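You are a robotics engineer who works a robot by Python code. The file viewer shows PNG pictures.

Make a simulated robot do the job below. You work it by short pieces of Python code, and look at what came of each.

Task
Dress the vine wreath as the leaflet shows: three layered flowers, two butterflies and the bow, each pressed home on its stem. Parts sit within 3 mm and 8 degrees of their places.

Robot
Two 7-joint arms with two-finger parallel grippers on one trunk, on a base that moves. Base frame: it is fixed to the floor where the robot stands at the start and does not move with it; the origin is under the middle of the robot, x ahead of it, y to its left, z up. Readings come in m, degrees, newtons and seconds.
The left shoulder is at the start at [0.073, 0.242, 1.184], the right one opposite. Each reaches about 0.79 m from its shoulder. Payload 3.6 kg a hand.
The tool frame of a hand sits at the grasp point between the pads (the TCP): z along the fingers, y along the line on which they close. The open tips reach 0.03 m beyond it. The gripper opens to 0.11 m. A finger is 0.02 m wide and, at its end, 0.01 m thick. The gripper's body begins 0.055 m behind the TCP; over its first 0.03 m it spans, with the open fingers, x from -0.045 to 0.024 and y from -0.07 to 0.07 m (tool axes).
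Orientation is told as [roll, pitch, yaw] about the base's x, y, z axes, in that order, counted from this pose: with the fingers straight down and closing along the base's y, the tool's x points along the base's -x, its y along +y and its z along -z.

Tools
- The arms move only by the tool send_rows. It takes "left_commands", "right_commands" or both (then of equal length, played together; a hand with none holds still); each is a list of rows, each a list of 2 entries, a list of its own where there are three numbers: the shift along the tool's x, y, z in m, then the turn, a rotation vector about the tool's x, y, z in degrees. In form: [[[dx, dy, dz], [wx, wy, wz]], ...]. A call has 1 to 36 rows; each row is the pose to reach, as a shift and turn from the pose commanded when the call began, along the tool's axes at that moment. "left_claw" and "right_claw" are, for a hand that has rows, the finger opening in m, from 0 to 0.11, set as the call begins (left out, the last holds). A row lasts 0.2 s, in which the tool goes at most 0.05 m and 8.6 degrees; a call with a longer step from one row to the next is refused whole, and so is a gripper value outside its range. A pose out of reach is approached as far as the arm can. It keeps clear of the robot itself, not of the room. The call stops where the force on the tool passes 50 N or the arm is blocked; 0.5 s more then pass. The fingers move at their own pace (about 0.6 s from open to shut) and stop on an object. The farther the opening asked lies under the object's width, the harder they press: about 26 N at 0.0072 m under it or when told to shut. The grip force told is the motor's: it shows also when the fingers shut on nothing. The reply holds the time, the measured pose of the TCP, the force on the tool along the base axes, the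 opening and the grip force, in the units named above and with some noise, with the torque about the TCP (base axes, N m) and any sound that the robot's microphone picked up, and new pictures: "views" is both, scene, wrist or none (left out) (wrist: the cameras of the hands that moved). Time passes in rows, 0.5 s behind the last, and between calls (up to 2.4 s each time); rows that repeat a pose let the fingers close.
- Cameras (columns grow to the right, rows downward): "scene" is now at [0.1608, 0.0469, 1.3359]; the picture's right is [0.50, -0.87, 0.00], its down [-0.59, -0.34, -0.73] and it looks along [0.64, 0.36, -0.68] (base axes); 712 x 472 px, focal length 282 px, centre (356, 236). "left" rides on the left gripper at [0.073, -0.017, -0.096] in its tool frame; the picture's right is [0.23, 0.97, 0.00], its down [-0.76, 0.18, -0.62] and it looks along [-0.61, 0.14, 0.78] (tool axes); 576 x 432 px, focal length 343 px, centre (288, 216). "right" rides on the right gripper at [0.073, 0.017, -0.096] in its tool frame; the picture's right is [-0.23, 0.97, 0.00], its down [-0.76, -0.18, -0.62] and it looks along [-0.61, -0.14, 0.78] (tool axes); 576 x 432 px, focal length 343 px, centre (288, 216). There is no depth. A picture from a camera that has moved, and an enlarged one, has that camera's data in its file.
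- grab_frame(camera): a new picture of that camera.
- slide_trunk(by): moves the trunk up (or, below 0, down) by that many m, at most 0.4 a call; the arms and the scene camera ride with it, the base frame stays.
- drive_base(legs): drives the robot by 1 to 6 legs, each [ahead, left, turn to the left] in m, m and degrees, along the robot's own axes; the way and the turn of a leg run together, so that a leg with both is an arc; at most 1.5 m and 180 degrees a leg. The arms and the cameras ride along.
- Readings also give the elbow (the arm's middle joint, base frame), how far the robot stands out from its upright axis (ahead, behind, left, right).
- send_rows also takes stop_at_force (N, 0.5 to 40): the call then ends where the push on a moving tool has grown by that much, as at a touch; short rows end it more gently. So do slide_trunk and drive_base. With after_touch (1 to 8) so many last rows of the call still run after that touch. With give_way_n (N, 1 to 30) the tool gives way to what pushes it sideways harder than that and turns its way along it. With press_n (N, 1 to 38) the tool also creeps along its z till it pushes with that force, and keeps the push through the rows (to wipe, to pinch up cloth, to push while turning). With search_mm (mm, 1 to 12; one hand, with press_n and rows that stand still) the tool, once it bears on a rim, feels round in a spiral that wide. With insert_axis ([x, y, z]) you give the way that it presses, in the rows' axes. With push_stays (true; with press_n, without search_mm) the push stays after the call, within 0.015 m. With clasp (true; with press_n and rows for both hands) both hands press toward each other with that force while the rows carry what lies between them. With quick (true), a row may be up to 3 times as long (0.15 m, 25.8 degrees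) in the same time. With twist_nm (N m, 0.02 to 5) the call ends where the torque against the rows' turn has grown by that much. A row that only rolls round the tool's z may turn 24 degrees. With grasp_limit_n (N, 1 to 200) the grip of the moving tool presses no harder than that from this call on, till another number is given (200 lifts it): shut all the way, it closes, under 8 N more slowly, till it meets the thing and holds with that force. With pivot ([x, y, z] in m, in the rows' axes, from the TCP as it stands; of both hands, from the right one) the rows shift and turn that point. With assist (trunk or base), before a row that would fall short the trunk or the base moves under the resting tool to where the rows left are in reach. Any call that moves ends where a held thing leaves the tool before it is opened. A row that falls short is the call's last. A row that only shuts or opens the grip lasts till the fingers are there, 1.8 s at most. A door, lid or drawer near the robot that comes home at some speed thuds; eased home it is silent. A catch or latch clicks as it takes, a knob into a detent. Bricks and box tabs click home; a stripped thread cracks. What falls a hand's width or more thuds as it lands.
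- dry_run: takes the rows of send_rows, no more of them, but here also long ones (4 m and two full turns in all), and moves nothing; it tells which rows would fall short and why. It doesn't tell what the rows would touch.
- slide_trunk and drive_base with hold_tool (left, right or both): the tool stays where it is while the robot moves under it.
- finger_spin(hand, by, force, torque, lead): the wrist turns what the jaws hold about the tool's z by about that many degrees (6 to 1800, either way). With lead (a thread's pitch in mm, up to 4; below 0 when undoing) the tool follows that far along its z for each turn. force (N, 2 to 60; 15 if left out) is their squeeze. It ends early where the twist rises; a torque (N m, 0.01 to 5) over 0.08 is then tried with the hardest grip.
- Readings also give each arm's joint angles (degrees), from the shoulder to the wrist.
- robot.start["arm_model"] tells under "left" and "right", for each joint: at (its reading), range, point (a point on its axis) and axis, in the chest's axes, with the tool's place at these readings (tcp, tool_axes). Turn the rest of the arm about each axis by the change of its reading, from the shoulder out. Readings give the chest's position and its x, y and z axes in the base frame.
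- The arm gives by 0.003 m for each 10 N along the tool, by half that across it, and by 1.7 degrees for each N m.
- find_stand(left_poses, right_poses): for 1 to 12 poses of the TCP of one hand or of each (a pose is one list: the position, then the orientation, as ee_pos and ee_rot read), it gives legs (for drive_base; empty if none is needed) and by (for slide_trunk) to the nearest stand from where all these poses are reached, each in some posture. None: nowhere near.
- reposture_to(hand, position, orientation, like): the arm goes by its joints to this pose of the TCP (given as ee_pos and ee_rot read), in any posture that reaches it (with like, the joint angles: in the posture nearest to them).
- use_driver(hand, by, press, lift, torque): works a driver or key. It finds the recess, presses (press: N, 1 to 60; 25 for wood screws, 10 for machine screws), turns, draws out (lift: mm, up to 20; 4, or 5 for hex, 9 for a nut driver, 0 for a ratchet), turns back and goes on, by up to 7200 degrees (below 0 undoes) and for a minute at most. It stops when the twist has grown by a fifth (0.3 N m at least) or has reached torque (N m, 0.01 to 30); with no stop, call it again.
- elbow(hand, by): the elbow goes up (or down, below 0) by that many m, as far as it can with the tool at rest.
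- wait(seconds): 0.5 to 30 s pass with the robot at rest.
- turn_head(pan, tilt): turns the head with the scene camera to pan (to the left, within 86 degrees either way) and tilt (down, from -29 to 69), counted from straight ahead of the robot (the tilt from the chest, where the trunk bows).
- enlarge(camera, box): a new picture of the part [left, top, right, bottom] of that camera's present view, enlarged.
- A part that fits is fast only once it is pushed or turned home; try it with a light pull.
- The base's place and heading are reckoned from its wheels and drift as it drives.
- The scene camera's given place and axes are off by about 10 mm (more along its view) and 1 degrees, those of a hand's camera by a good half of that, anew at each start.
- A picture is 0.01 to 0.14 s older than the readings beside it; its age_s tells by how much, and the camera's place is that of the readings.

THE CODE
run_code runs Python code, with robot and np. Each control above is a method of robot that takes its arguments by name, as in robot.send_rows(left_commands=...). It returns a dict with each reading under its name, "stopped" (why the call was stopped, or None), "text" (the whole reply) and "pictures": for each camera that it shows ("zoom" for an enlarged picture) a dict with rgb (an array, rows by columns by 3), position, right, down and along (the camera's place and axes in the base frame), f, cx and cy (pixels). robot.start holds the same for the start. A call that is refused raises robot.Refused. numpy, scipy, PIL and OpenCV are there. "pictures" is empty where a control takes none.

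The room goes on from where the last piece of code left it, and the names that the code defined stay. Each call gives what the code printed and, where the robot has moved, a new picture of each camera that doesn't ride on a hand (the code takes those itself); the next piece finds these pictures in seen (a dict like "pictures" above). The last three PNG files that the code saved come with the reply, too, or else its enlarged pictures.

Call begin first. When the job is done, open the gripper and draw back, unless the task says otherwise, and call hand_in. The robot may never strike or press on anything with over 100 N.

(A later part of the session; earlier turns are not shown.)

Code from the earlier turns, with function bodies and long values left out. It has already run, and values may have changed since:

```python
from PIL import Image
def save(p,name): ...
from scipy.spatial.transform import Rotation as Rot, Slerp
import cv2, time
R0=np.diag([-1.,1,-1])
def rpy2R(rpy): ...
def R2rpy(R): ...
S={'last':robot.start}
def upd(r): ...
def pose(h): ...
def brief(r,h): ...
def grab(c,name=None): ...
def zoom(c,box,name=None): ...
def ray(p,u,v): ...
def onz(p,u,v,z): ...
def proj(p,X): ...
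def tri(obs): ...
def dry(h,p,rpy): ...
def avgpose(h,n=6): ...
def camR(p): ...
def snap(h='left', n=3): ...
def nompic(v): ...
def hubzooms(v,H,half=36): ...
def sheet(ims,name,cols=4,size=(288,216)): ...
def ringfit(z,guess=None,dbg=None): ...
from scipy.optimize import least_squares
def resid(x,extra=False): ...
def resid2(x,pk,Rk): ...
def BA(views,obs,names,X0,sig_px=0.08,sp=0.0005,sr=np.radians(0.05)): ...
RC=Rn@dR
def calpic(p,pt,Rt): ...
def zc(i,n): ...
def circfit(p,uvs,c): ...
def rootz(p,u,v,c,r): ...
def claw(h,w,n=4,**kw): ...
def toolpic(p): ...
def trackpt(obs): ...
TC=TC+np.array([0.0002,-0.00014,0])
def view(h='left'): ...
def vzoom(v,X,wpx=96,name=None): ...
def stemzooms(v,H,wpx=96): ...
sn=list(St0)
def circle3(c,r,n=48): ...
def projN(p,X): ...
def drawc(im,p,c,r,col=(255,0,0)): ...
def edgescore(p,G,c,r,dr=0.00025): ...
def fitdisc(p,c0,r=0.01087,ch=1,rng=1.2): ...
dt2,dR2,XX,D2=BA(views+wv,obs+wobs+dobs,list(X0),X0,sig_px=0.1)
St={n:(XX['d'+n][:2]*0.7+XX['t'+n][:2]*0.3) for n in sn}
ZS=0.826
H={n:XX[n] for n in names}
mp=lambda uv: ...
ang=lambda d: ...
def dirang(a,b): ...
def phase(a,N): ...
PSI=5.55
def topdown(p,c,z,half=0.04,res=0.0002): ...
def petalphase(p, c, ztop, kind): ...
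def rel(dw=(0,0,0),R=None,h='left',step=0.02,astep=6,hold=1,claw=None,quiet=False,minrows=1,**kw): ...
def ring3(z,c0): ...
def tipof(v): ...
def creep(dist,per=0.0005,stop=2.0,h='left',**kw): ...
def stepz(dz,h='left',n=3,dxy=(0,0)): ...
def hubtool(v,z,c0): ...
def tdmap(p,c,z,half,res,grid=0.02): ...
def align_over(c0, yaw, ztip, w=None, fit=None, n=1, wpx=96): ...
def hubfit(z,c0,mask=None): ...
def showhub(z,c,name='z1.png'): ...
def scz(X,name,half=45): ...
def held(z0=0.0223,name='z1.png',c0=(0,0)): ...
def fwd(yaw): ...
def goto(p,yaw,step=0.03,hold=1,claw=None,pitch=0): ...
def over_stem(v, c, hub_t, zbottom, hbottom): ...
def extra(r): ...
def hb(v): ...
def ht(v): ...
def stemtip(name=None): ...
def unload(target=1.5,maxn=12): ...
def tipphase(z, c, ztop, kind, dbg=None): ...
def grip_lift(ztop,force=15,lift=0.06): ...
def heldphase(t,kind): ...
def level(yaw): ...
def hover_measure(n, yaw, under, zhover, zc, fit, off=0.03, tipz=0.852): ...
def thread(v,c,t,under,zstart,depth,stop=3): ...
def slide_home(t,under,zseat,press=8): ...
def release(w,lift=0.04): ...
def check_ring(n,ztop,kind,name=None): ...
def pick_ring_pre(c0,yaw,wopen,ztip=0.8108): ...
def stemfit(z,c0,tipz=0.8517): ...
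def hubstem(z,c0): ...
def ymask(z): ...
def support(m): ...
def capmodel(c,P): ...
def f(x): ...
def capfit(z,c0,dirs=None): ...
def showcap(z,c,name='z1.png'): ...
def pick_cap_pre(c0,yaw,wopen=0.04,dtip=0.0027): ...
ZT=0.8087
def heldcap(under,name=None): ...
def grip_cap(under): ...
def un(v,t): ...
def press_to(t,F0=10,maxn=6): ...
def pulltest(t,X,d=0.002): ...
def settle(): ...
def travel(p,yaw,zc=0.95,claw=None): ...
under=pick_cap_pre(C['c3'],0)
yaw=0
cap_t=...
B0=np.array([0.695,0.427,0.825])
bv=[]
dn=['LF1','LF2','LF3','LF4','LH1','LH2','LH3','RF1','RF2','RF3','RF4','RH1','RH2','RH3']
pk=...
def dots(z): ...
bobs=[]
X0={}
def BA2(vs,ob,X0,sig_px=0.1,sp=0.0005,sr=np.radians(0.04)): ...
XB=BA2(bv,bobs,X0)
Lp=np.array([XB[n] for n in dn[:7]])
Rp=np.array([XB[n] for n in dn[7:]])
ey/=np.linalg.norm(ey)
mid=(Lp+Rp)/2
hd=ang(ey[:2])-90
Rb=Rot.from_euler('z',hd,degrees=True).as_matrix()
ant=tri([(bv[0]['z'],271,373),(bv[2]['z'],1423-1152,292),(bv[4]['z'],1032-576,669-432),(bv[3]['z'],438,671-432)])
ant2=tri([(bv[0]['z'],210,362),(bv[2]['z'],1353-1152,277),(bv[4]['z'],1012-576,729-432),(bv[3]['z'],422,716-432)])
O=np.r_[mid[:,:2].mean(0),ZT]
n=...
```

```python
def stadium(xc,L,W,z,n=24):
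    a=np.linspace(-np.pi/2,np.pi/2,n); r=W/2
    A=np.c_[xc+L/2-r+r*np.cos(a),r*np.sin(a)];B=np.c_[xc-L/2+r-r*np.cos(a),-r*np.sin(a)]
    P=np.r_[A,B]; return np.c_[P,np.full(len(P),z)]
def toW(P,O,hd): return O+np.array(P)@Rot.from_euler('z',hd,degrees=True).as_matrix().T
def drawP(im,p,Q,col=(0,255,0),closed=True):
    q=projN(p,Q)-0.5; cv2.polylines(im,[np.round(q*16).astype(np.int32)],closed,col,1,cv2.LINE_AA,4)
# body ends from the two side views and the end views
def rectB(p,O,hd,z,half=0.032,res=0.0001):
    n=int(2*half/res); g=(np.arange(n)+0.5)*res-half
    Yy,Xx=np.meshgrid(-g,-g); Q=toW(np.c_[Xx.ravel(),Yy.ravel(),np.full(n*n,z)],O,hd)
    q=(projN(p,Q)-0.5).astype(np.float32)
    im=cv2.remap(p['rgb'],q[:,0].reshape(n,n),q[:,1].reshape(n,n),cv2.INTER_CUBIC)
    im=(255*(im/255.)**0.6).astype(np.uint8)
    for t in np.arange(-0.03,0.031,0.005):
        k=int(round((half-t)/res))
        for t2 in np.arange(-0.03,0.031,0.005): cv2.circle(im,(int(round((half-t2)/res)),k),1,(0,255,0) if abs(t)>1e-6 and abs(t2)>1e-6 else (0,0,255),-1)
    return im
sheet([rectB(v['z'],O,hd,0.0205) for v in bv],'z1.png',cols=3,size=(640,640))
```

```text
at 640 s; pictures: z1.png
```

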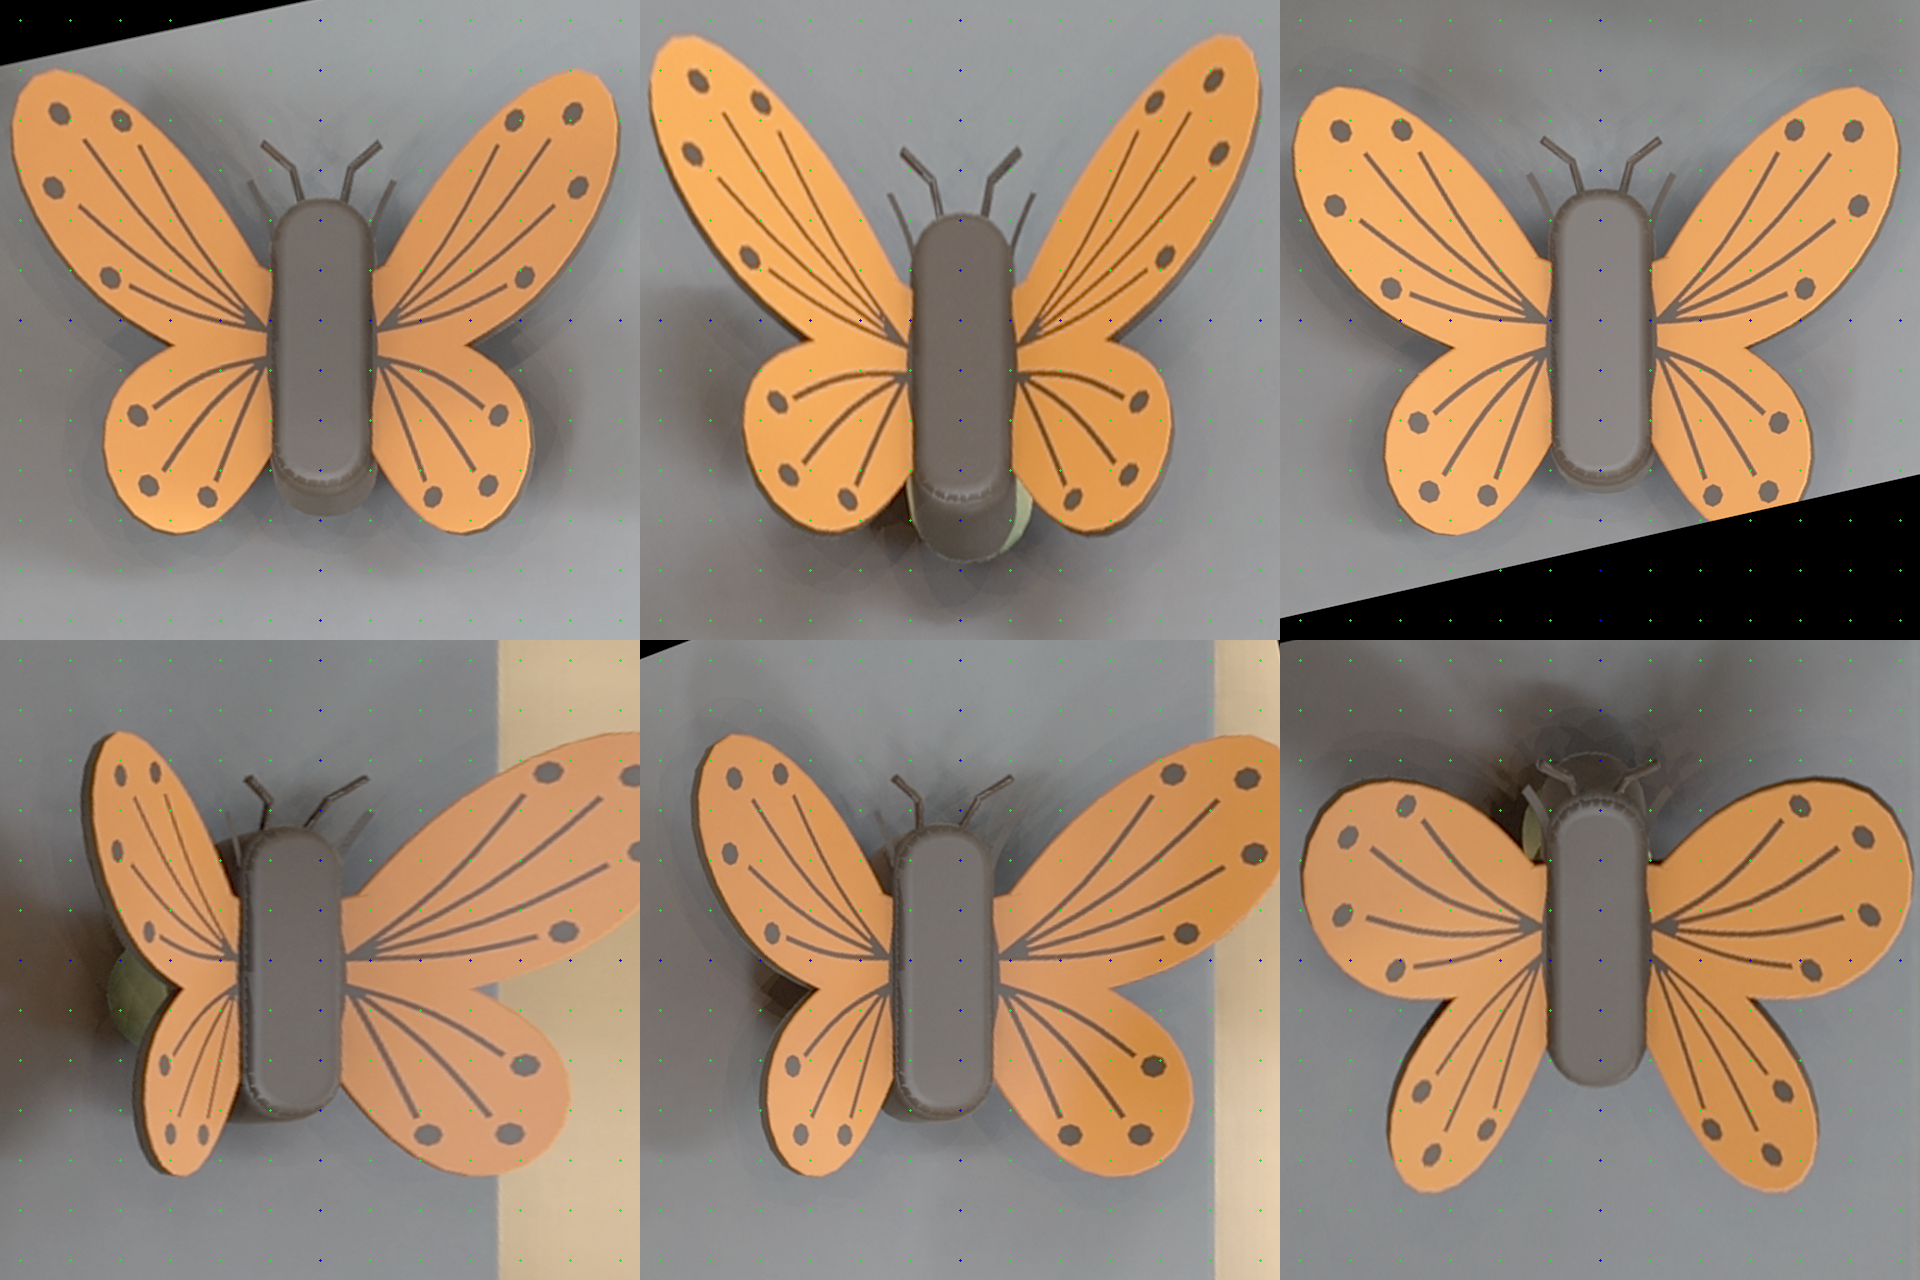

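```python
ML=np.array([(Rb.T@(XB[n]-O)) for n in dn]); ML=(ML+np.r_[ML[7:],ML[:7]]*[1,-1,1])/2; ML[:,0]+=0.0014
def dots(z):
    im=cv2.GaussianBlur(z['rgb'],(0,0),0.7).astype(float); R_,G_,B_=im[...,0],im[...,1],im[...,2]
    Rm=cv2.dilate(R_,np.ones((25,25),np.uint8))
    o=((R_-B_>25)&(R_>G_*1.25)&(R_>0.62*Rm)).astype(np.uint8)
    n,lab,st,cen=cv2.connectedComponentsWithStats(1-o,connectivity=4)
    k=(z['f']/1030)**2
    return np.array([cen[i]+0.5 for i in range(1,n) if 12*k<st[i,4]<420*k and st[i,4]>0.45*st[i,2]*st[i,3]]).reshape(-1,2)
def bpose(x): return x[:3],Rot.from_euler('xyz',x[3:],degrees=True).as_matrix()
def bfit(z,x0,sig=(5e-3,5e-3,5e-4,0.3,0.3,10),name=None):
    D_=dots(z); x0=np.array(x0,float)
    def pr(x):
        p,R=bpose(x); return projN(z,p+ML@R.T)
    if len(D_)<4: return x0,0,99
    q=pr(x0); best=None
    for a in range(14):
        for d in D_:
            s=d-q[a]
            if np.linalg.norm(s)>60: continue
            e=np.linalg.norm((q+s)[:,None]-D_[None],axis=2).min(1); sc=np.exp(-(e/8)**2).sum()
            if best is None or sc>best[0]: best=(sc,s)
    if best is None: return x0,0,99
    q=q+best[1]; x=x0
    for th in (14,6,3):
        E=np.linalg.norm(q[:,None]-D_[None],axis=2); ok=E.min(1)<th; T=D_[E.argmin(1)]
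        if ok.sum()<4: return x0,0,99
        s=least_squares(lambda x:np.r_[((pr(x)-T)[ok]).ravel()/0.3,(x-x0)/np.array(sig)],x,x_scale=[1e-3]*3+[1]*3,loss='soft_l1',f_scale=2); x=s.x; q=pr(x)
    e=np.sqrt(np.mean(((q-T)[ok])**2))
    if name:
        im=z['rgb'].copy()
        for a,k in zip(q,ok): cv2.circle(im,tuple(np.round(a-0.5).astype(int)),2,(0,255,0) if k else (255,0,0),-1)
        p,R=bpose(x); drawP(im,z,p+stadium(0,0.03,0.01,0.0175)@R.T); drawP(im,z,p+circle3([0,0,0],0.008)@R.T,(0,0,255))
        Image.fromarray(im).save(name)
    return x,int(ok.sum()),e
xb=np.r_[O[:2]-0.0014*fwd(hd)[:2],ZT,0,0,hd]
for i in (1,3,5): print(bfit(bv[i]['z'],xb,name='z3.png' if i==3 else ('z2.png' if i==1 else None)))
def pick_bf_pre(xb,wopen=0.052,dtip=0.007,cen=-0.0013):
    yaw=xb[5]-90
    travel(np.r_[xb[:2],0.90],yaw,claw=wopen,zc=0.93)
    for zt in (0.848,None):
        v=view(); z=vzoom(v,xb[:3]+[0,0,0.022],192); x,k,e=bfit(z,xb,name='z1.png'); print('seen',x,k,e,R2rpy(v['Rm']))
        if k<7 or e>1.5: save(v['pic'],'z2.png'); print('NOT SEEN - stop'); return None
        tgt=x[:2]+cen*fwd(x[5])[:2]
        if zt is not None: rel(np.r_[tgt,zt+0.03]-v['pm'],R=rpy2R([0,0,x[5]-90]),hold=2)
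    d=np.r_[tgt,0]-tipof(v); d[2]=0; print('corr',d*1e3)
    rel(d,hold=1)
    v2=view(); z=vzoom(v2,xb[:3]+[0,0,0.022],192); x,k,e=bfit(z,xb,name='z1.png'); print('seen',x,k,e,tipof(v2))
    if k<7 or np.linalg.norm(x[:2]+cen*fwd(x[5])[:2]-tipof(v2)[:2])>0.0012: print('off - stop'); return None
    dz=(tipof(v)[2]+tipof(v2)[2])/2-(ZT+dtip)
    r=creep(dz,per=dz/30,stop=2.5); extra(r)
    v=view(); print('tip',tipof(v),S['last']['left_contact_force']); z=vzoom(v,xb[:3]+[0,0,0.022],240); x,k,e=bfit(z,xb,name='z1.png'); print('seen',x,k,e)
    scz(xb[:3]+[0,0,0.02],'z2.png',30)
    return v,x
out=pick_bf_pre(xb)
```

```text
(array([ 0.7038,  0.4258,  0.8087, -0.0412,  0.0133, 10.1706]), 14, np.float64(0.09816333291319099))
(array([ 0.7038,  0.4256,  0.8086,  0.0521,  0.0185, 10.1439]), 14, np.float64(0.07174927072911137))
(array([ 0.7038,  0.4258,  0.8087,  0.024 , -0.0486, 10.1434]), 14, np.float64(0.06831788916909223))
left pos [0.7042, 0.4258, 0.9291] rot [0.1, 0.4, -79.5] F [0.3, -0.3, -1.0] M [-0.04, -0.02, 0.02] w 0.0518 ff 0.0 stopped None t 644.1
   j [56.0, 70.2, -49.6, 97.1, 113.2, -111.9, -0.5] elbow [0.4685, 0.6008, 1.1178] chest [0.1673, 0.1493, 1.1914]
left pos [0.7042, 0.4251, 0.8985] rot [-0.1, -0.4, -80.2] F [-0.1, 0.5, -0.7] M [-0.01, 0.02, -0.01] w 0.0518 ff 0.1 stopped None t 645.1
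   j [52.1, 69.2, -49.4, 95.5, 108.9, -106.2, -4.8] elbow [0.4713, 0.595, 1.1081] chest [0.1673, 0.1494, 1.1914]
seen [ 0.7039  0.4254  0.8082  0.1258  0.0808 10.0835] 14 0.06462844855844423 [ -0.0891  -0.3814 -80.1701]
left pos [0.7016, 0.4249, 0.8776] rot [-0.1, 0.1, -79.6] F [-0.1, 0.0, 0.7] M [-0.02, -0.01, -0.01] w 0.0518 ff 0.1 stopped None t 646.4
seen [ 0.7033  0.4258  0.8087  0.0999  0.0985 10.137 ] 14 0.08615047745133093 [ -0.0614   0.1166 -79.5926]
corr [0.2776 0.1301 0.    ]
left pos [0.7018, 0.425, 0.8777] rot [-0.1, 0.1, -79.6] F [-0.6, 0.2, 0.0] M [0.04, 0.01, -0.01] w 0.0518 ff 0.0 stopped None t 647.4
seen [ 0.7033  0.4258  0.8085  0.0567  0.1308 10.1295] 14 0.07092011541552803 [0.7018 0.4255 0.8482]
left pos [0.702, 0.426, 0.8447] rot [-0.1, 0.1, -79.6] F [-0.4, -0.4, 0.3] M [0.01, -0.01, 0.02] w 0.0518 ff 0.1 stopped None t 654.3
tip [0.7013 0.4258 0.8159] [-1.0, 0.3, 0.0]
seen [ 0.7029  0.4258  0.8086  0.0624  0.1606 10.1155] 14 0.1402974803370126
at 655 s; pictures: scene, z3.png, z1.png, z2.png
```

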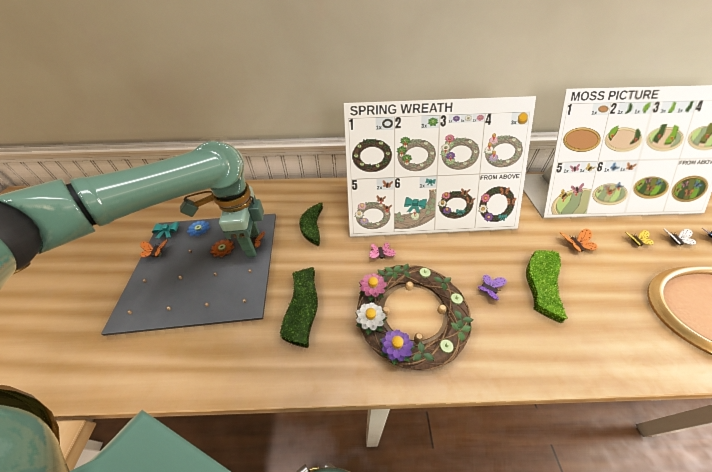

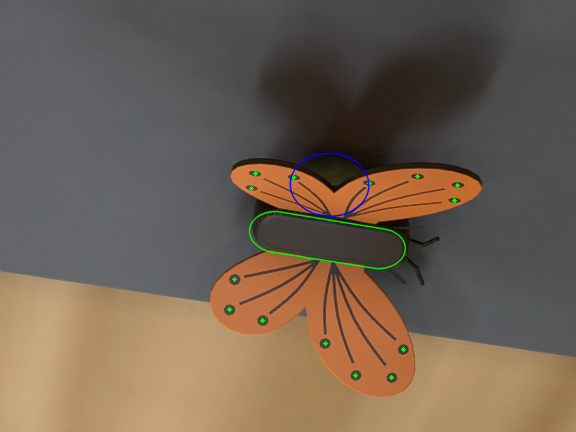

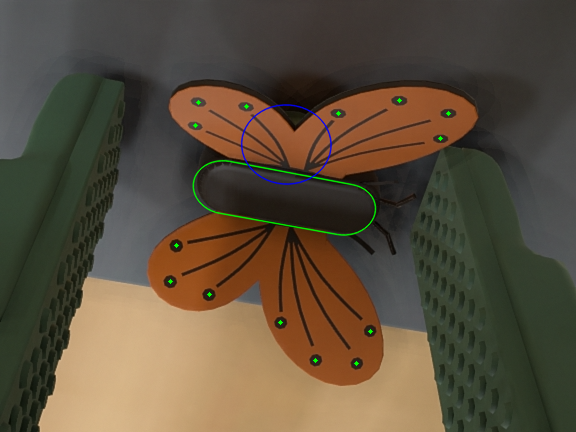

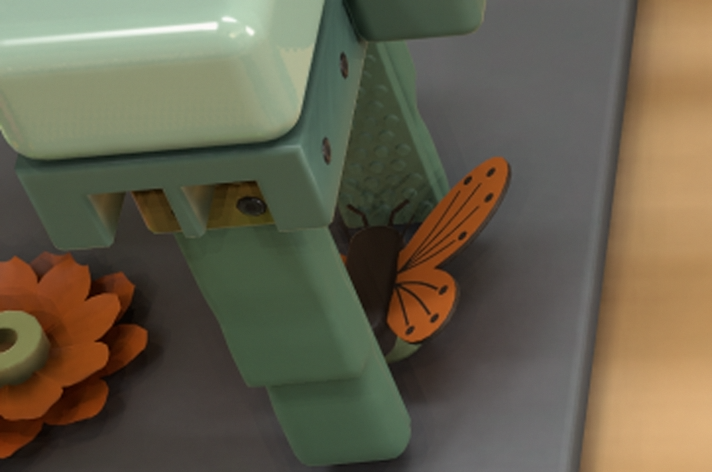

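```python
def bf_in_hand(t0,name=None,sig=(3e-3,3e-3,3e-3,5,5,10)):
    # pose in the upright virtual tool frame (x ahead, y left, z up, origin at TCP)
    p=toolpic(grab('left')); u,w=proj(p,R0@(np.array(t0[:3])+[0,0,0.022])); z=zoom('left',[int(u-108),int(w-81),int(u-108)+216,int(w-81)+162])
    zz=calpic(z,np.zeros(3),R0); x,k,e=bfit(zz,t0,sig,name); print('  in hand',np.r_[x[:3]*1e3,x[3:]],k,round(e,2)); return x,k,e
t0=np.array([0,0.0015,-0.037,0,0,90])
tb,k,e=bf_in_hand(t0)
for w in (0.044,0.039):
    r=claw('left',w,n=4,grasp_limit_n=5); brief(r,'left'); tb,k,e=bf_in_hand(t0)
r=claw('left',0.0,n=8,grasp_limit_n=5); brief(r,'left'); extra(r); tb,k,e=bf_in_hand(t0,'z1.png')
scz(xb[:3]+[0,0,0.02],'z2.png',30)
```

```text
in hand [  0.298    1.5414 -37.362   -0.0372   0.1125  89.7326] 14 0.14
left pos [0.7033, 0.4258, 0.8468] rot [-0.2, 0.1, -79.6] F [0.0, 0.0, -0.4] M [0.05, -0.02, 0.03] w 0.0459 ff 0.1 stopped None t 656.3
  in hand [  0.0343   0.6796 -37.9756  -0.0927  -0.008   89.747 ] 14 0.14
left pos [0.7028, 0.4266, 0.8468] rot [-0.2, 0.1, -79.6] F [-0.1, 0.5, 1.7] M [0.0, -0.01, 0.01] w 0.0398 ff 0.1 stopped None t 657.3
  in hand [  0.5327   0.5165 -37.3615  -0.0158  -0.0379  89.7992] 14 0.15
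left pos [0.7024, 0.4262, 0.8467] rot [-0.2, 0.1, -79.6] F [-0.3, -0.8, 0.5] M [-0.03, 0.05, 0.01] w 0.0333 ff 5.9 stopped None t 659.7
  in hand [  0.3299   0.6756 -37.2131  -0.0797  -0.2078  89.4881] 12 0.15
at 660 s; pictures: scene, z1.png, z2.png
```

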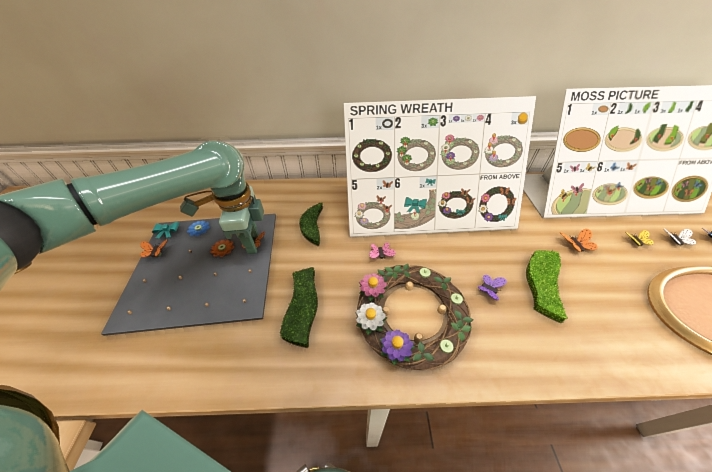

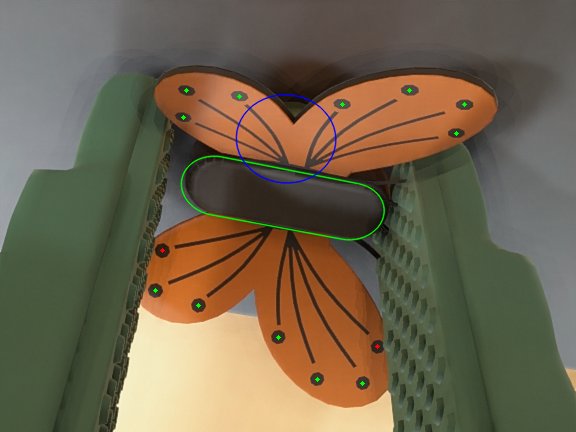

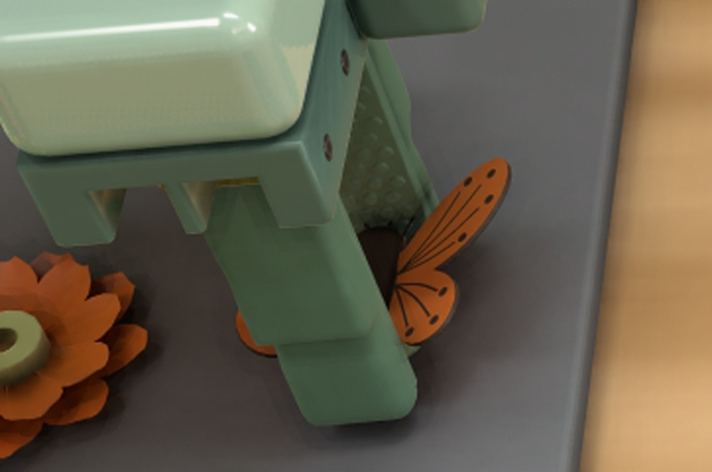

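```python
r=claw('left',0.0,n=4,grasp_limit_n=14); brief(r,'left'); tb,k,e=bf_in_hand(t0)
r=rel([0,0,0.010],step=0.001,hold=0,quiet=True); extra(r); tb,k,e=bf_in_hand(t0)
r=rel([0,0,0.05],step=0.012,hold=1); extra(r)
tb,k,e=bf_in_hand(t0,'z1.png')
# present heading of the wreath from the three flower stems
St0m={n:XX['d'+n][:2] for n in sn}
def rigid(A,B):
    a=A-A.mean(0);b=B-B.mean(0); th=np.arctan2((a[:,0]*b[:,1]-a[:,1]*b[:,0]).sum(),(a*b).sum()); R=np.array([[np.cos(th),-np.sin(th)],[np.sin(th),np.cos(th)]]); return np.degrees(th),R,B.mean(0)-R@A.mean(0)
fl=['pink','white','purple']; th,R2_,t2=rigid(np.array([St0m[n] for n in fl]),np.array([St[n] for n in fl])); print(th)
for n in ['b1','b2','bow']: St[n]=R2_@St0m[n]+t2; print(n,St[n],St0m[n])
```

```text
left pos [0.7027, 0.4261, 0.8473] rot [-0.2, 0.1, -79.6] F [0.9, 0.1, -0.1] M [-0.02, 0.01, 0.01] w 0.0329 ff 11.9 stopped None t 660.6
  in hand [  0.3454   0.6032 -37.2078  -0.0921  -0.0872  89.468 ] 11 0.13
  in hand [  0.3427   0.5843 -37.1844  -0.1003  -0.0542  89.4665] 11 0.15
left pos [0.7024, 0.4259, 0.9067] rot [-0.2, 0.2, -79.6] F [-0.1, -0.1, -0.1] M [0.01, 0.01, -0.04] w 0.0328 ff 13.1 stopped None t 664.8
  in hand [  0.3244   0.5246 -37.1739  -0.0716   0.0677  89.4608] 11 0.18
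0.4660990767415749
b1 [0.6431 0.0344] [0.6447 0.0315]
b2 [ 0.5845 -0.0213] [ 0.5856 -0.0237]
bow [0.4895 0.0113] [0.4908 0.0097]
at 665 s; pictures: scene, z1.png
```

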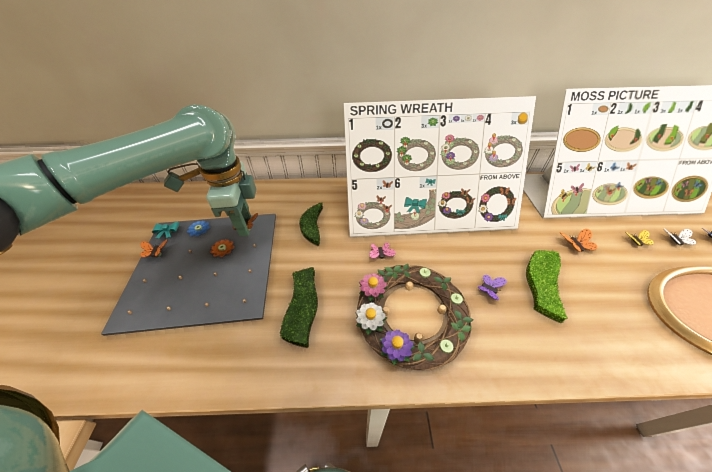

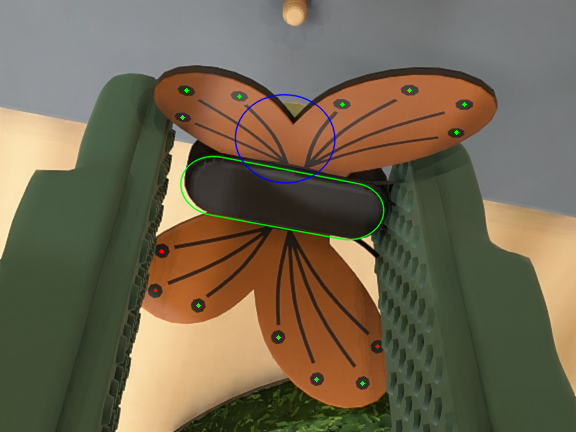

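```python
PSI2=6.0
n='b1'; yaw=PSI2-tb[5]; bt=R0@tb[:3]; under=bt[2]; print(yaw,bt)
v,c,sco=hover_measure(n,yaw,under,0.843,ZS,fitdisc,off=0.022,tipz=0.8335)
tb,k,e=bf_in_hand(tb); bt=R0@tb[:3]; save(v['pic'],'z2.png')
```

```text
-83.4608128626066 [-0.0003  0.0005  0.0372]
left pos [0.6722, 0.3306, 0.9505] rot [0.5, -0.3, -81.4] F [1.5, 0.5, 0.0] M [-0.01, -0.03, -0.01] w 0.0328 ff 13.2 stopped None t 667.0
   j [63.8, 62.2, -55.2, 106.9, 117.1, -120.3, 19.2] elbow [0.5011, 0.5665, 1.108] chest [0.1674, 0.149, 1.1914]
left pos [0.6456, 0.0138, 0.9508] rot [0.0, 0.0, -83.6] F [-0.1, -0.2, -0.9] M [-0.02, 0.01, 0.05] w 0.0328 ff 12.8 stopped None t 669.8
   j [79.4, 9.5, -68.9, 72.4, 110.4, -125.1, 38.1] elbow [0.5566, 0.2867, 1.1015] chest [0.168, 0.1506, 1.1926]
left pos [0.6458, 0.0118, 0.8802] rot [0.0, 0.1, -83.7] F [-0.6, -0.9, 0.6] M [-0.02, 0.01, 0.0] w 0.0328 ff 12.6 stopped None t 671.0
   j [71.3, 7.4, -67.5, 67.5, 97.8, -117.5, 29.6] elbow [0.542, 0.2824, 1.0573] chest [0.1673, 0.1503, 1.1921]
stem seen [0.6425 0.034  0.826 ] 0.8905860383799418 map [0.6431 0.0344] pose [0.6452 0.0119 0.8797] [ -0.0519   0.1045 -83.7168]
  in hand [  0.1631   0.496  -36.9848   0.0612   0.0232  89.447 ] 6 0.08
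at 672 s; pictures: scene, z1.png, z2.png
```

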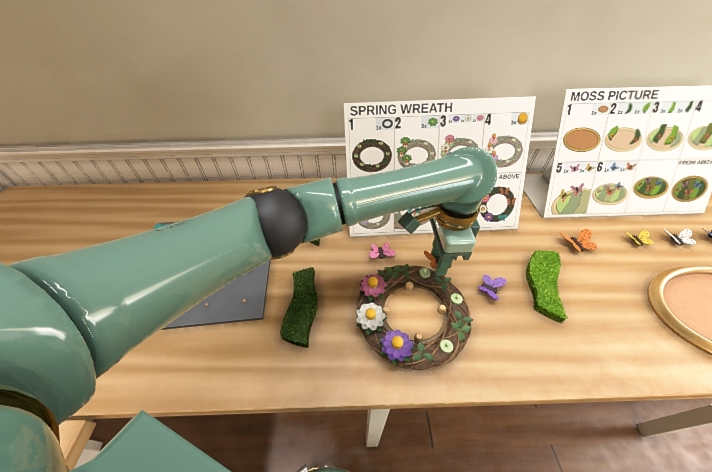

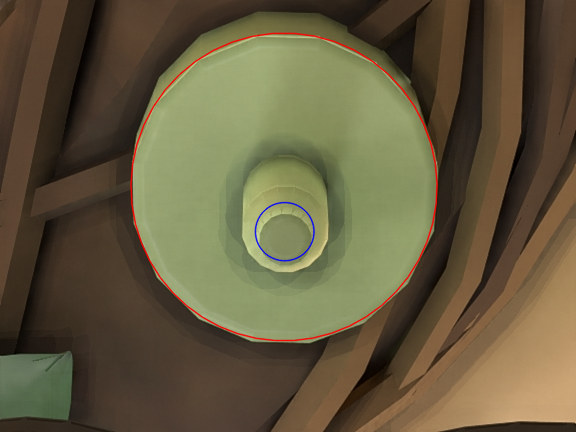

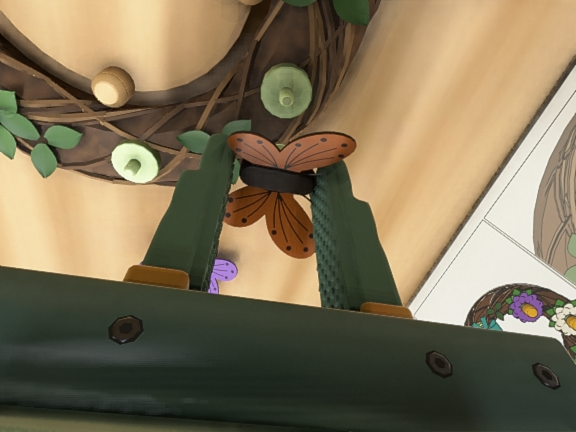

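```python
z=vzoom(v,np.r_[St['b2'],ZS],96); c2,s2=fitdisc(z,np.r_[St['b2'],ZS]); print(c2,s2)
PSI2=PSI+ang(c[:2]-c2[:2])-ang(St0m['b1']-St0m['b2']); print('wreath heading',PSI2,'butterfly heading',R2rpy(v['Rm'])[2]+tb[5])
St['b1']=c[:2].copy(); St['b2']=c2[:2].copy()
bt=np.array([-0.00028,0.00052,0.0371]); under=bt[2]
r,v=thread(v,c,bt,under,0.8375,0.0135)
bf_in_hand(tb,'z1.png'); scz(np.r_[c[:2],0.84],'z2.png',30)
```

```text
[ 0.5837 -0.0218  0.826 ] 0.9801237004020501
wreath heading 5.934905908304664 butterfly heading 5.730187908787471
move [-3.1616 22.3159 -5.1378]
left pos [0.6433, 0.0328, 0.8743] rot [-0.1, 0.1, -83.7] F [0.3, 0.0, 0.8] M [0.0, -0.01, 0.01] w 0.0328 ff 12.7 stopped None t 672.7
left pos [0.644, 0.0337, 0.8634] rot [0.0, 0.2, -83.7] F [0.0, 0.8, 1.1] M [-0.01, 0.01, 0.01] w 0.0328 ff 12.5 stopped stopped in row 26 (left hand): the force on the tool changed by as much as was asked; the commanded pose now lies on the row's line, as far along as the tool got t 678.3
   >> ['heard: snap', "stopped in row 26 (left hand): the force on the tool changed by as much as was asked; the commanded pose now lies on the row's line, as far along as the tool got"]
underside [0.6434 0.0338 0.8261] [0.2, 0.1, 0.8]
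  in hand [  0.2127   0.4915 -37.0368   0.0369   0.045   89.4607] 6 0.08
at 679 s; pictures: scene, z1.png, z2.png
```

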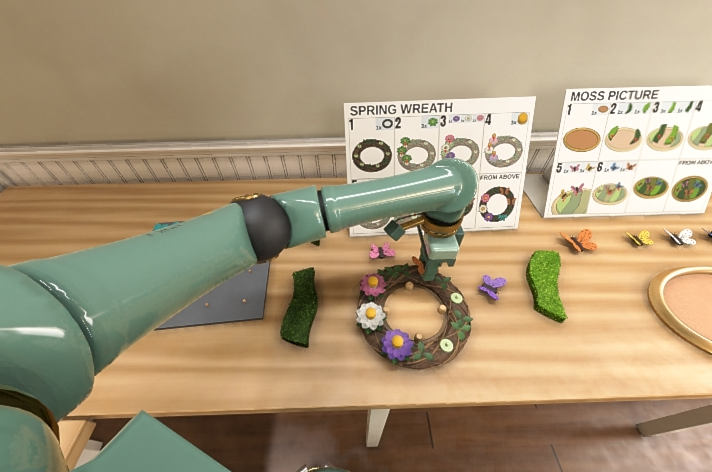

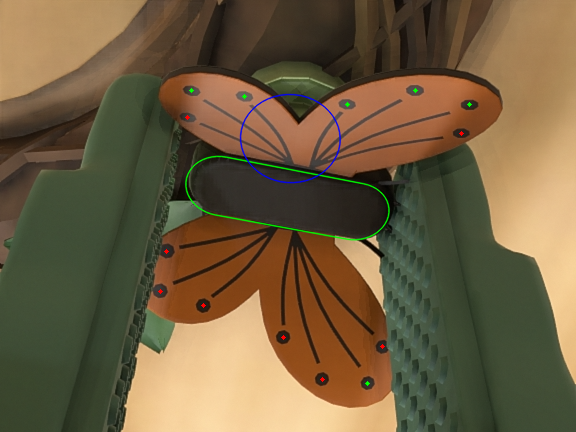

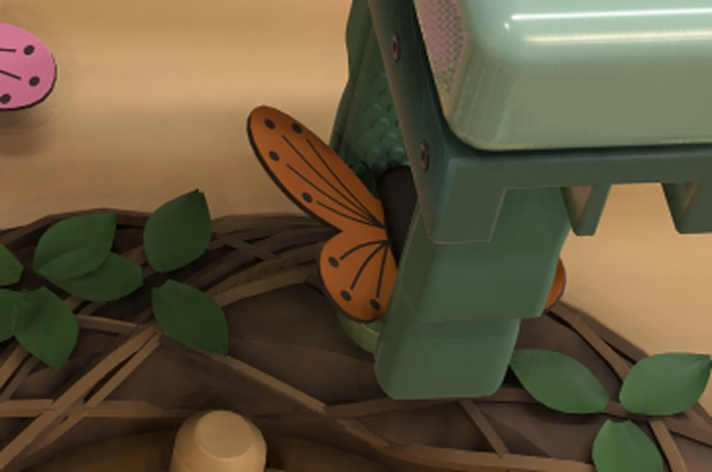

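```python
press_to(bt,7)
release(0.05,lift=0.045)
v=view(); z=vzoom(v,np.r_[St['b1'],ZS+0.022],192); print('placed',bfit(z,np.r_[St['b1'],ZS,0,0,6],sig=(3e-3,3e-3,2e-3,5,5,10),name='z2.png'))
W0=np.array([0.735,0.656,0.822]); wvv=[]
for yw,off,zt in [(10,0.0,0.90),(10,0.05,0.895),(-80,0.05,0.885),(-80,-0.0,0.90),(-125,0.03,0.89),(-35,-0.025,0.90)]:
    pp=np.r_[W0[:2],zt]-off*fwd(yw)
    t=dry('left',pp,[0,0,yw]); print(t)
    if 'every row' not in t and len(wvv)>0: continue
    travel(pp,yw,claw=0.11,zc=0.95 if not wvv else 0.905); v=view(); v['z']=vzoom(v,W0,192); wvv.append(v)
sheet([v['z']['rgb'] for v in wvv],'z1.png',cols=3,size=(576,432))
```

```text
under [0.6433 0.0338 0.8261] [2.1, 1.0, 2.3]
  under [0.6432 0.0338 0.8261] [1.9, 0.5, 3.5]
  under [0.6433 0.0338 0.826 ] [2.3, 1.8, 6.7]
unloaded 2.1 [0.643, 0.0339, 0.8631]
left pos [0.6434, 0.0342, 0.907] rot [0.0, 0.2, -83.7] F [0.0, 0.9, 0.1] M [-0.03, 0.0, -0.02] w 0.0499 ff 0.1 stopped None t 688.3
placed (array([0.6423, 0.0336, 0.826 , 0.0598, 0.0092, 5.5512]), 14, np.float64(0.07971365099132312))
every row is in reach
left pos [0.6903, 0.3311, 0.9508] rot [-0.5, -0.1, -36.5] F [-0.5, 0.2, -0.1] M [0.02, 0.0, -0.04] w 0.1096 ff 0.0 stopped None t 692.4
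   j [70.7, 61.8, -63.0, 102.0, 117.3, -116.2, 59.6] elbow [0.5126, 0.5576, 1.1242] chest [0.1672, 0.1506, 1.1919]
left pos [0.7343, 0.6553, 0.9513] rot [0.2, 0.2, 9.6] F [-0.2, -0.2, 0.0] M [0.02, 0.02, 0.01] w 0.1096 ff 0.0 stopped None t 695.1
   j [64.1, 79.8, -56.4, 60.7, 118.4, -105.7, 43.1] elbow [0.4459, 0.6279, 1.1578] chest [0.1672, 0.1505, 1.1919]
left pos [0.7362, 0.6561, 0.8995] rot [0.2, -0.3, 10.2] F [-0.2, -0.4, -0.7] M [-0.02, -0.02, 0.0] w 0.1096 ff 0.1 stopped None t 696.3
   j [58.3, 77.4, -57.6, 57.6, 115.3, -95.5, 37.8] elbow [0.4534, 0.6195, 1.1421] chest [0.1671, 0.1506, 1.1919]
every row is in reach
left pos [0.6847, 0.647, 0.9052] rot [0.0, 0.2, 10.1] F [0.6, -0.1, -0.2] M [0.01, 0.02, 0.0] w 0.1096 ff 0.1 stopped None t 697.8
   j [50.7, 89.8, -60.2, 76.6, 119.4, -86.6, 42.2] elbow [0.4106, 0.6509, 1.1788] chest [0.1672, 0.1507, 1.1919]
left pos [0.6838, 0.6468, 0.8956] rot [-0.1, -0.3, 9.7] F [0.5, 0.2, 0.3] M [-0.01, -0.02, 0.02] w 0.1096 ff 0.1 stopped None t 698.4
   j [49.7, 89.3, -60.8, 76.1, 118.5, -84.0, 40.5] elbow [0.4104, 0.6483, 1.1762] chest [0.1673, 0.1507, 1.1919]
every row is in reach
left pos [0.7291, 0.7055, 0.9051] rot [0.0, 0.1, -79.8] F [-0.8, 0.7, -0.5] M [-0.02, 0.01, -0.03] w 0.1096 ff 0.0 stopped None t 702.6
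   j [55.7, 75.8, -49.9, 46.0, 114.4, -98.9, -61.7] elbow [0.4544, 0.6138, 1.136] chest [0.1673, 0.1507, 1.1919]
left pos [0.7257, 0.7056, 0.8843] rot [0.0, 0.0, -80.3] F [-0.2, 0.2, -0.4] M [0.0, 0.0, 0.0] w 0.1096 ff 0.1 stopped None t 703.4
   j [53.0, 75.0, -50.0, 45.1, 114.1, -95.3, -64.1] elbow [0.4549, 0.6156, 1.1285] chest [0.1672, 0.1507, 1.1919]
every row is in reach
left pos [0.7339, 0.6551, 0.9065] rot [0.0, 0.1, -79.6] F [-0.1, 0.5, 1.2] M [-0.01, -0.05, -0.01] w 0.1096 ff 0.0 stopped None t 705.8
   j [56.3, 77.3, -54.3, 58.1, 115.1, -97.2, -51.1] elbow [0.4493, 0.6212, 1.1421] chest [0.167, 0.149, 1.1944]
left pos [0.7352, 0.6568, 0.8986] rot [-0.1, -0.4, -80.0] F [-1.2, 0.0, -1.0] M [0.0, -0.01, 0.0] w 0.1096 ff 0.1 stopped None t 706.4
   j [56.0, 76.4, -54.2, 56.2, 115.1, -96.5, -53.0] elbow [0.4525, 0.6173, 1.1381] chest [0.1667, 0.1491, 1.1944]
every row is in reach
left pos [0.7524, 0.6791, 0.9055] rot [-0.3, -0.1, -125.2] F [0.0, -0.7, 0.5] M [0.0, 0.01, -0.02] w 0.1096 ff 0.1 stopped None t 709.2
   j [61.0, 69.5, -48.6, 41.4, 109.3, -102.6, -104.6] elbow [0.4799, 0.5935, 1.1261] chest [0.1668, 0.1491, 1.1944]
left pos [0.7539, 0.6804, 0.8906] rot [0.2, 0.3, -125.1] F [0.7, 0.5, -0.4] M [-0.02, 0.0, 0.03] w 0.1096 ff 0.0 stopped None t 709.9
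   j [59.4, 68.5, -48.4, 39.7, 108.3, -99.4, -107.0] elbow [0.4786, 0.5925, 1.1246] chest [0.1667, 0.149, 1.1944]
every row is in reach
left pos [0.7565, 0.642, 0.9051] rot [0.1, 0.0, -34.7] F [0.7, -0.2, 0.4] M [0.04, -0.02, 0.02] w 0.1096 ff 0.1 stopped None t 714.5
   j [62.5, 71.9, -56.6, 51.4, 112.9, -99.7, -6.6] elbow [0.4728, 0.5993, 1.1332] chest [0.167, 0.149, 1.194]
left pos [0.7548, 0.6421, 0.8994] rot [0.1, -0.1, -35.1] F [-0.1, 0.3, -0.3] M [-0.02, -0.03, 0.0] w 0.1096 ff 0.1 stopped None t 715.0
   j [61.7, 72.1, -56.7, 52.1, 112.9, -98.7, -6.8] elbow [0.4687, 0.6036, 1.1329] chest [0.167, 0.1491, 1.194]
at 716 s; pictures: scene, z2.png, z1.png
```

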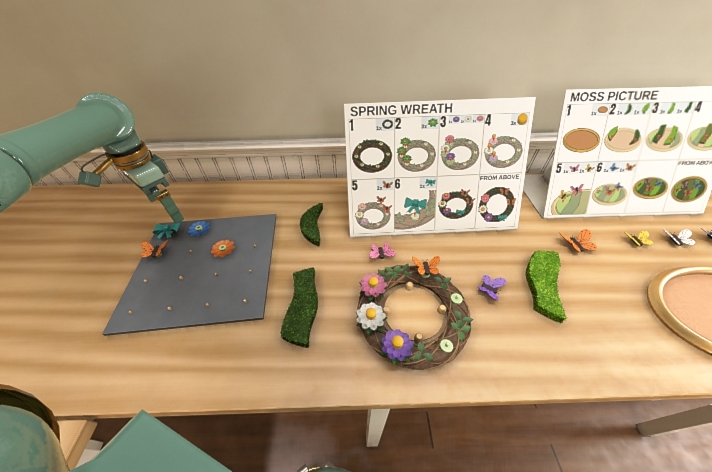

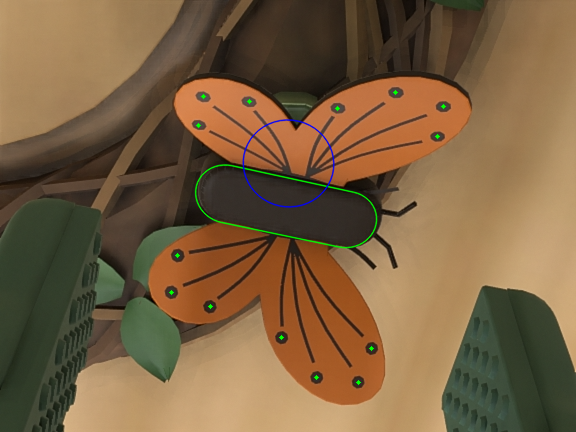

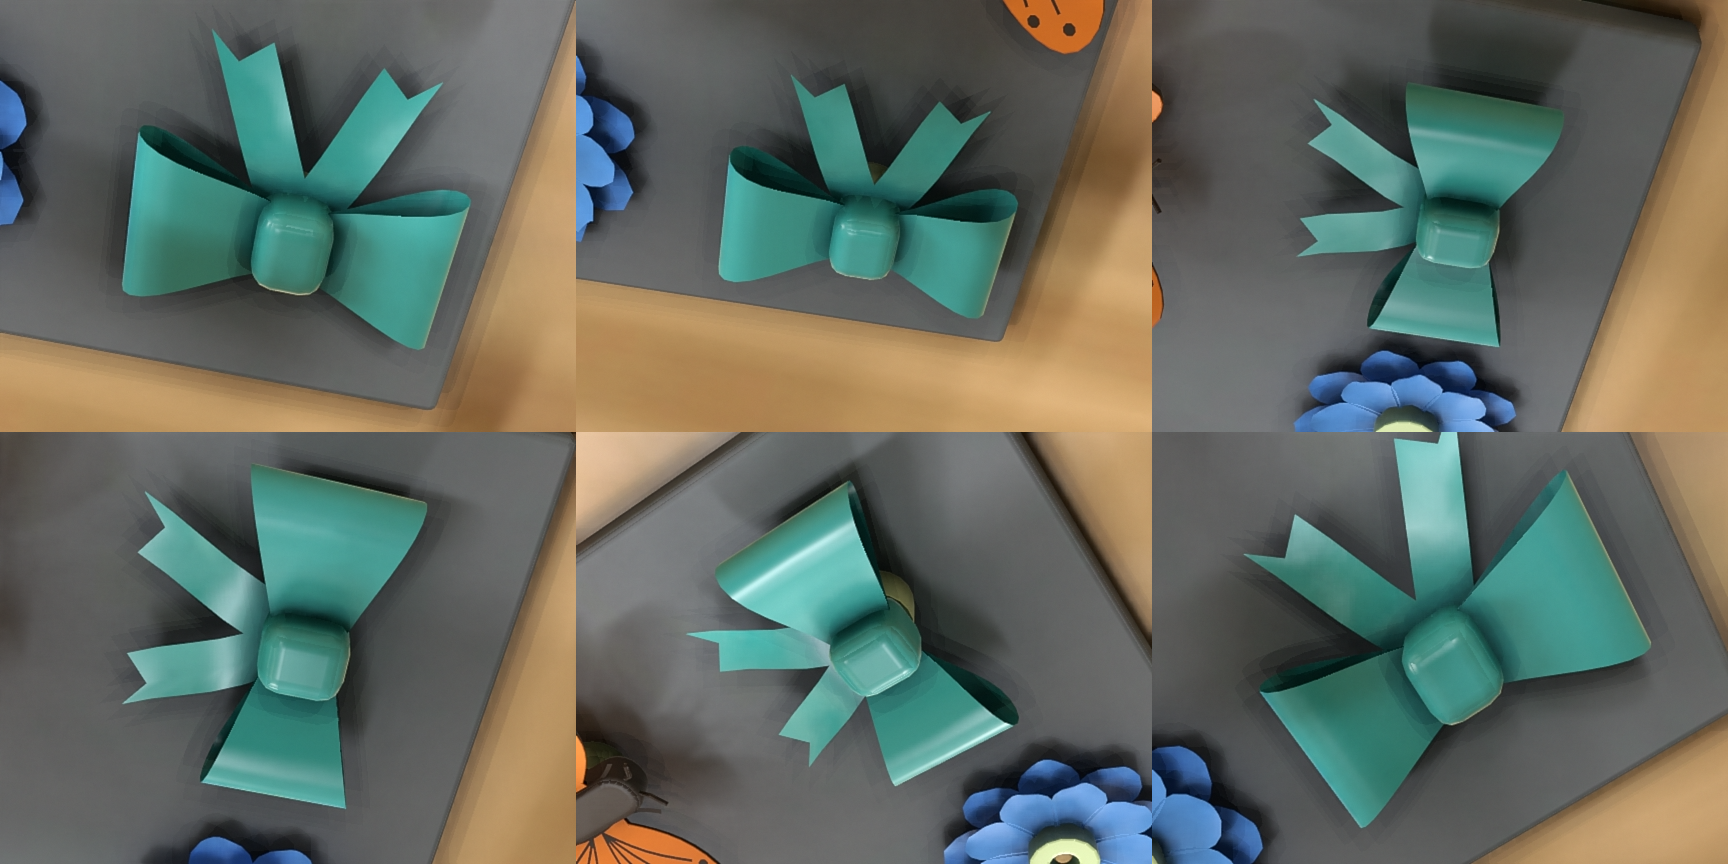

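```python
wp={0:dict(Ro=(212,30),Rn=(239,60),Ri=(274,43),Li=(384,68),Ln=(408,99),Lo=(443,82),K=(304,176)),
1:dict(Ro=(791,74),Rn=(815,97),Ri=(845,84),Li=(939,101),Ln=(961,123),Lo=(991,111),K=(875,183)),
2:dict(Lo=(1314,98),Ln=(1330,124),Li=(1308,144),Ri=(1300,217),Rn=(1315,240),Ro=(1297,256),K=(1405,207)),
3:dict(Lo=(145,491),Ln=(164,527),Li=(138,552),Ri=(127,653),Rn=(146,683),Ro=(122,704),K=(243,633)),
4:dict(Lo=(686,633),Ln=(719,644),Li=(720,670),Ri=(779,734),Rn=(809,742),Ro=(809,767)),
5:dict(Ro=(1243,554),Rn=(1286,557),Ri=(1295,514),Li=(1394,438),Ln=(1438,443),K=(1415,599))}
wn=['Lo','Ln','Li','Ro','Rn','Ri','K']; ob=[];X0={}
for nm in wn:
    o_=[]
    for i in wp:
        if nm in wp[i]:
            z=wvv[i]['z']; u,w=wp[i][nm][0]%576+0.5,wp[i][nm][1]%432+0.5; o_.append((z,u,w)); ob.append((i,nm,(u-z['cx'])/z['f'],(w-z['cy'])/z['f']))
    X0[nm]=tri(o_)[0]
XW=BA2(wvv,ob,X0,sig_px=0.2)
ey=sum(XW['L'+k]-XW['R'+k] for k in 'oni'); hw=ang(ey[:2])-90; print('heading',hw,ey)
OW=np.r_[2*H['blue'][:2]-H['blue'][:2]+(H['leaf1']-H['orange'])[:2],ZT]; print(OW)
Rw=Rot.from_euler('z',hw,degrees=True).as_matrix()
for nm in wn: print(nm,Rw.T@(XW[nm]-OW)*1e3,XW[nm])
for nm,L in dict(Lrear=[(3,252,464),(2,1407,84),(4,717,571),(0,470,200),(1,1018,200)],Lfront=[(3,427,505),(2,1563,112),(4,851,481),(0,424,347),(5,1651,645)],Rrear=[(3,201,782),(2,1368,326),(4,895,786),(0,140,130),(5,1260,692)],Rfront=[(3,346,808),(2,1499,347),(4,1018,720),(0,123,290),(5,1361,828)]).items():
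    X,res=tri([(wvv[i]['z'],u%576,w%432) for i,u,w in L]); print(nm,Rw.T@(X-OW)*1e3,np.abs(res).max())
sheet([rectB(v['z'],OW,hw,0.020,half=0.04) for v in wvv],'z1.png',cols=3,size=(640,640))
```

```text
px rms 0.189200384762635 40
heading 10.108043177414316 [-0.0147  0.0824 -0.    ]
[0.7375 0.657  0.8087]
Lo [-29.5867  19.1145  10.3387] [0.705  0.6706 0.819 ]
Ln [-25.9221  14.1945  10.5498] [0.7094 0.6664 0.8192]
Li [-29.6999   9.1877  10.3411] [0.7066 0.6608 0.819 ]
Ro [-29.6291 -18.7103  10.4896] [0.7116 0.6334 0.8192]
Rn [-25.8907 -13.6993  10.4115] [0.7144 0.639  0.8191]
Ri [-29.6889  -8.7515  10.3747] [0.7098 0.6432 0.8191]
K [-10.4512   0.1253  12.7663] [0.7271 0.6553 0.8215]
Lrear [-13.8144  28.0468  15.3569] 3.1
Lfront [14.4431 28.1537 15.5722] 3.9
Rrear [-13.765  -27.3214  18.1481] 3.5
Rfront [ 13.963  -27.2395  18.189 ] 3.1
at 716 s; pictures: z1.png
```

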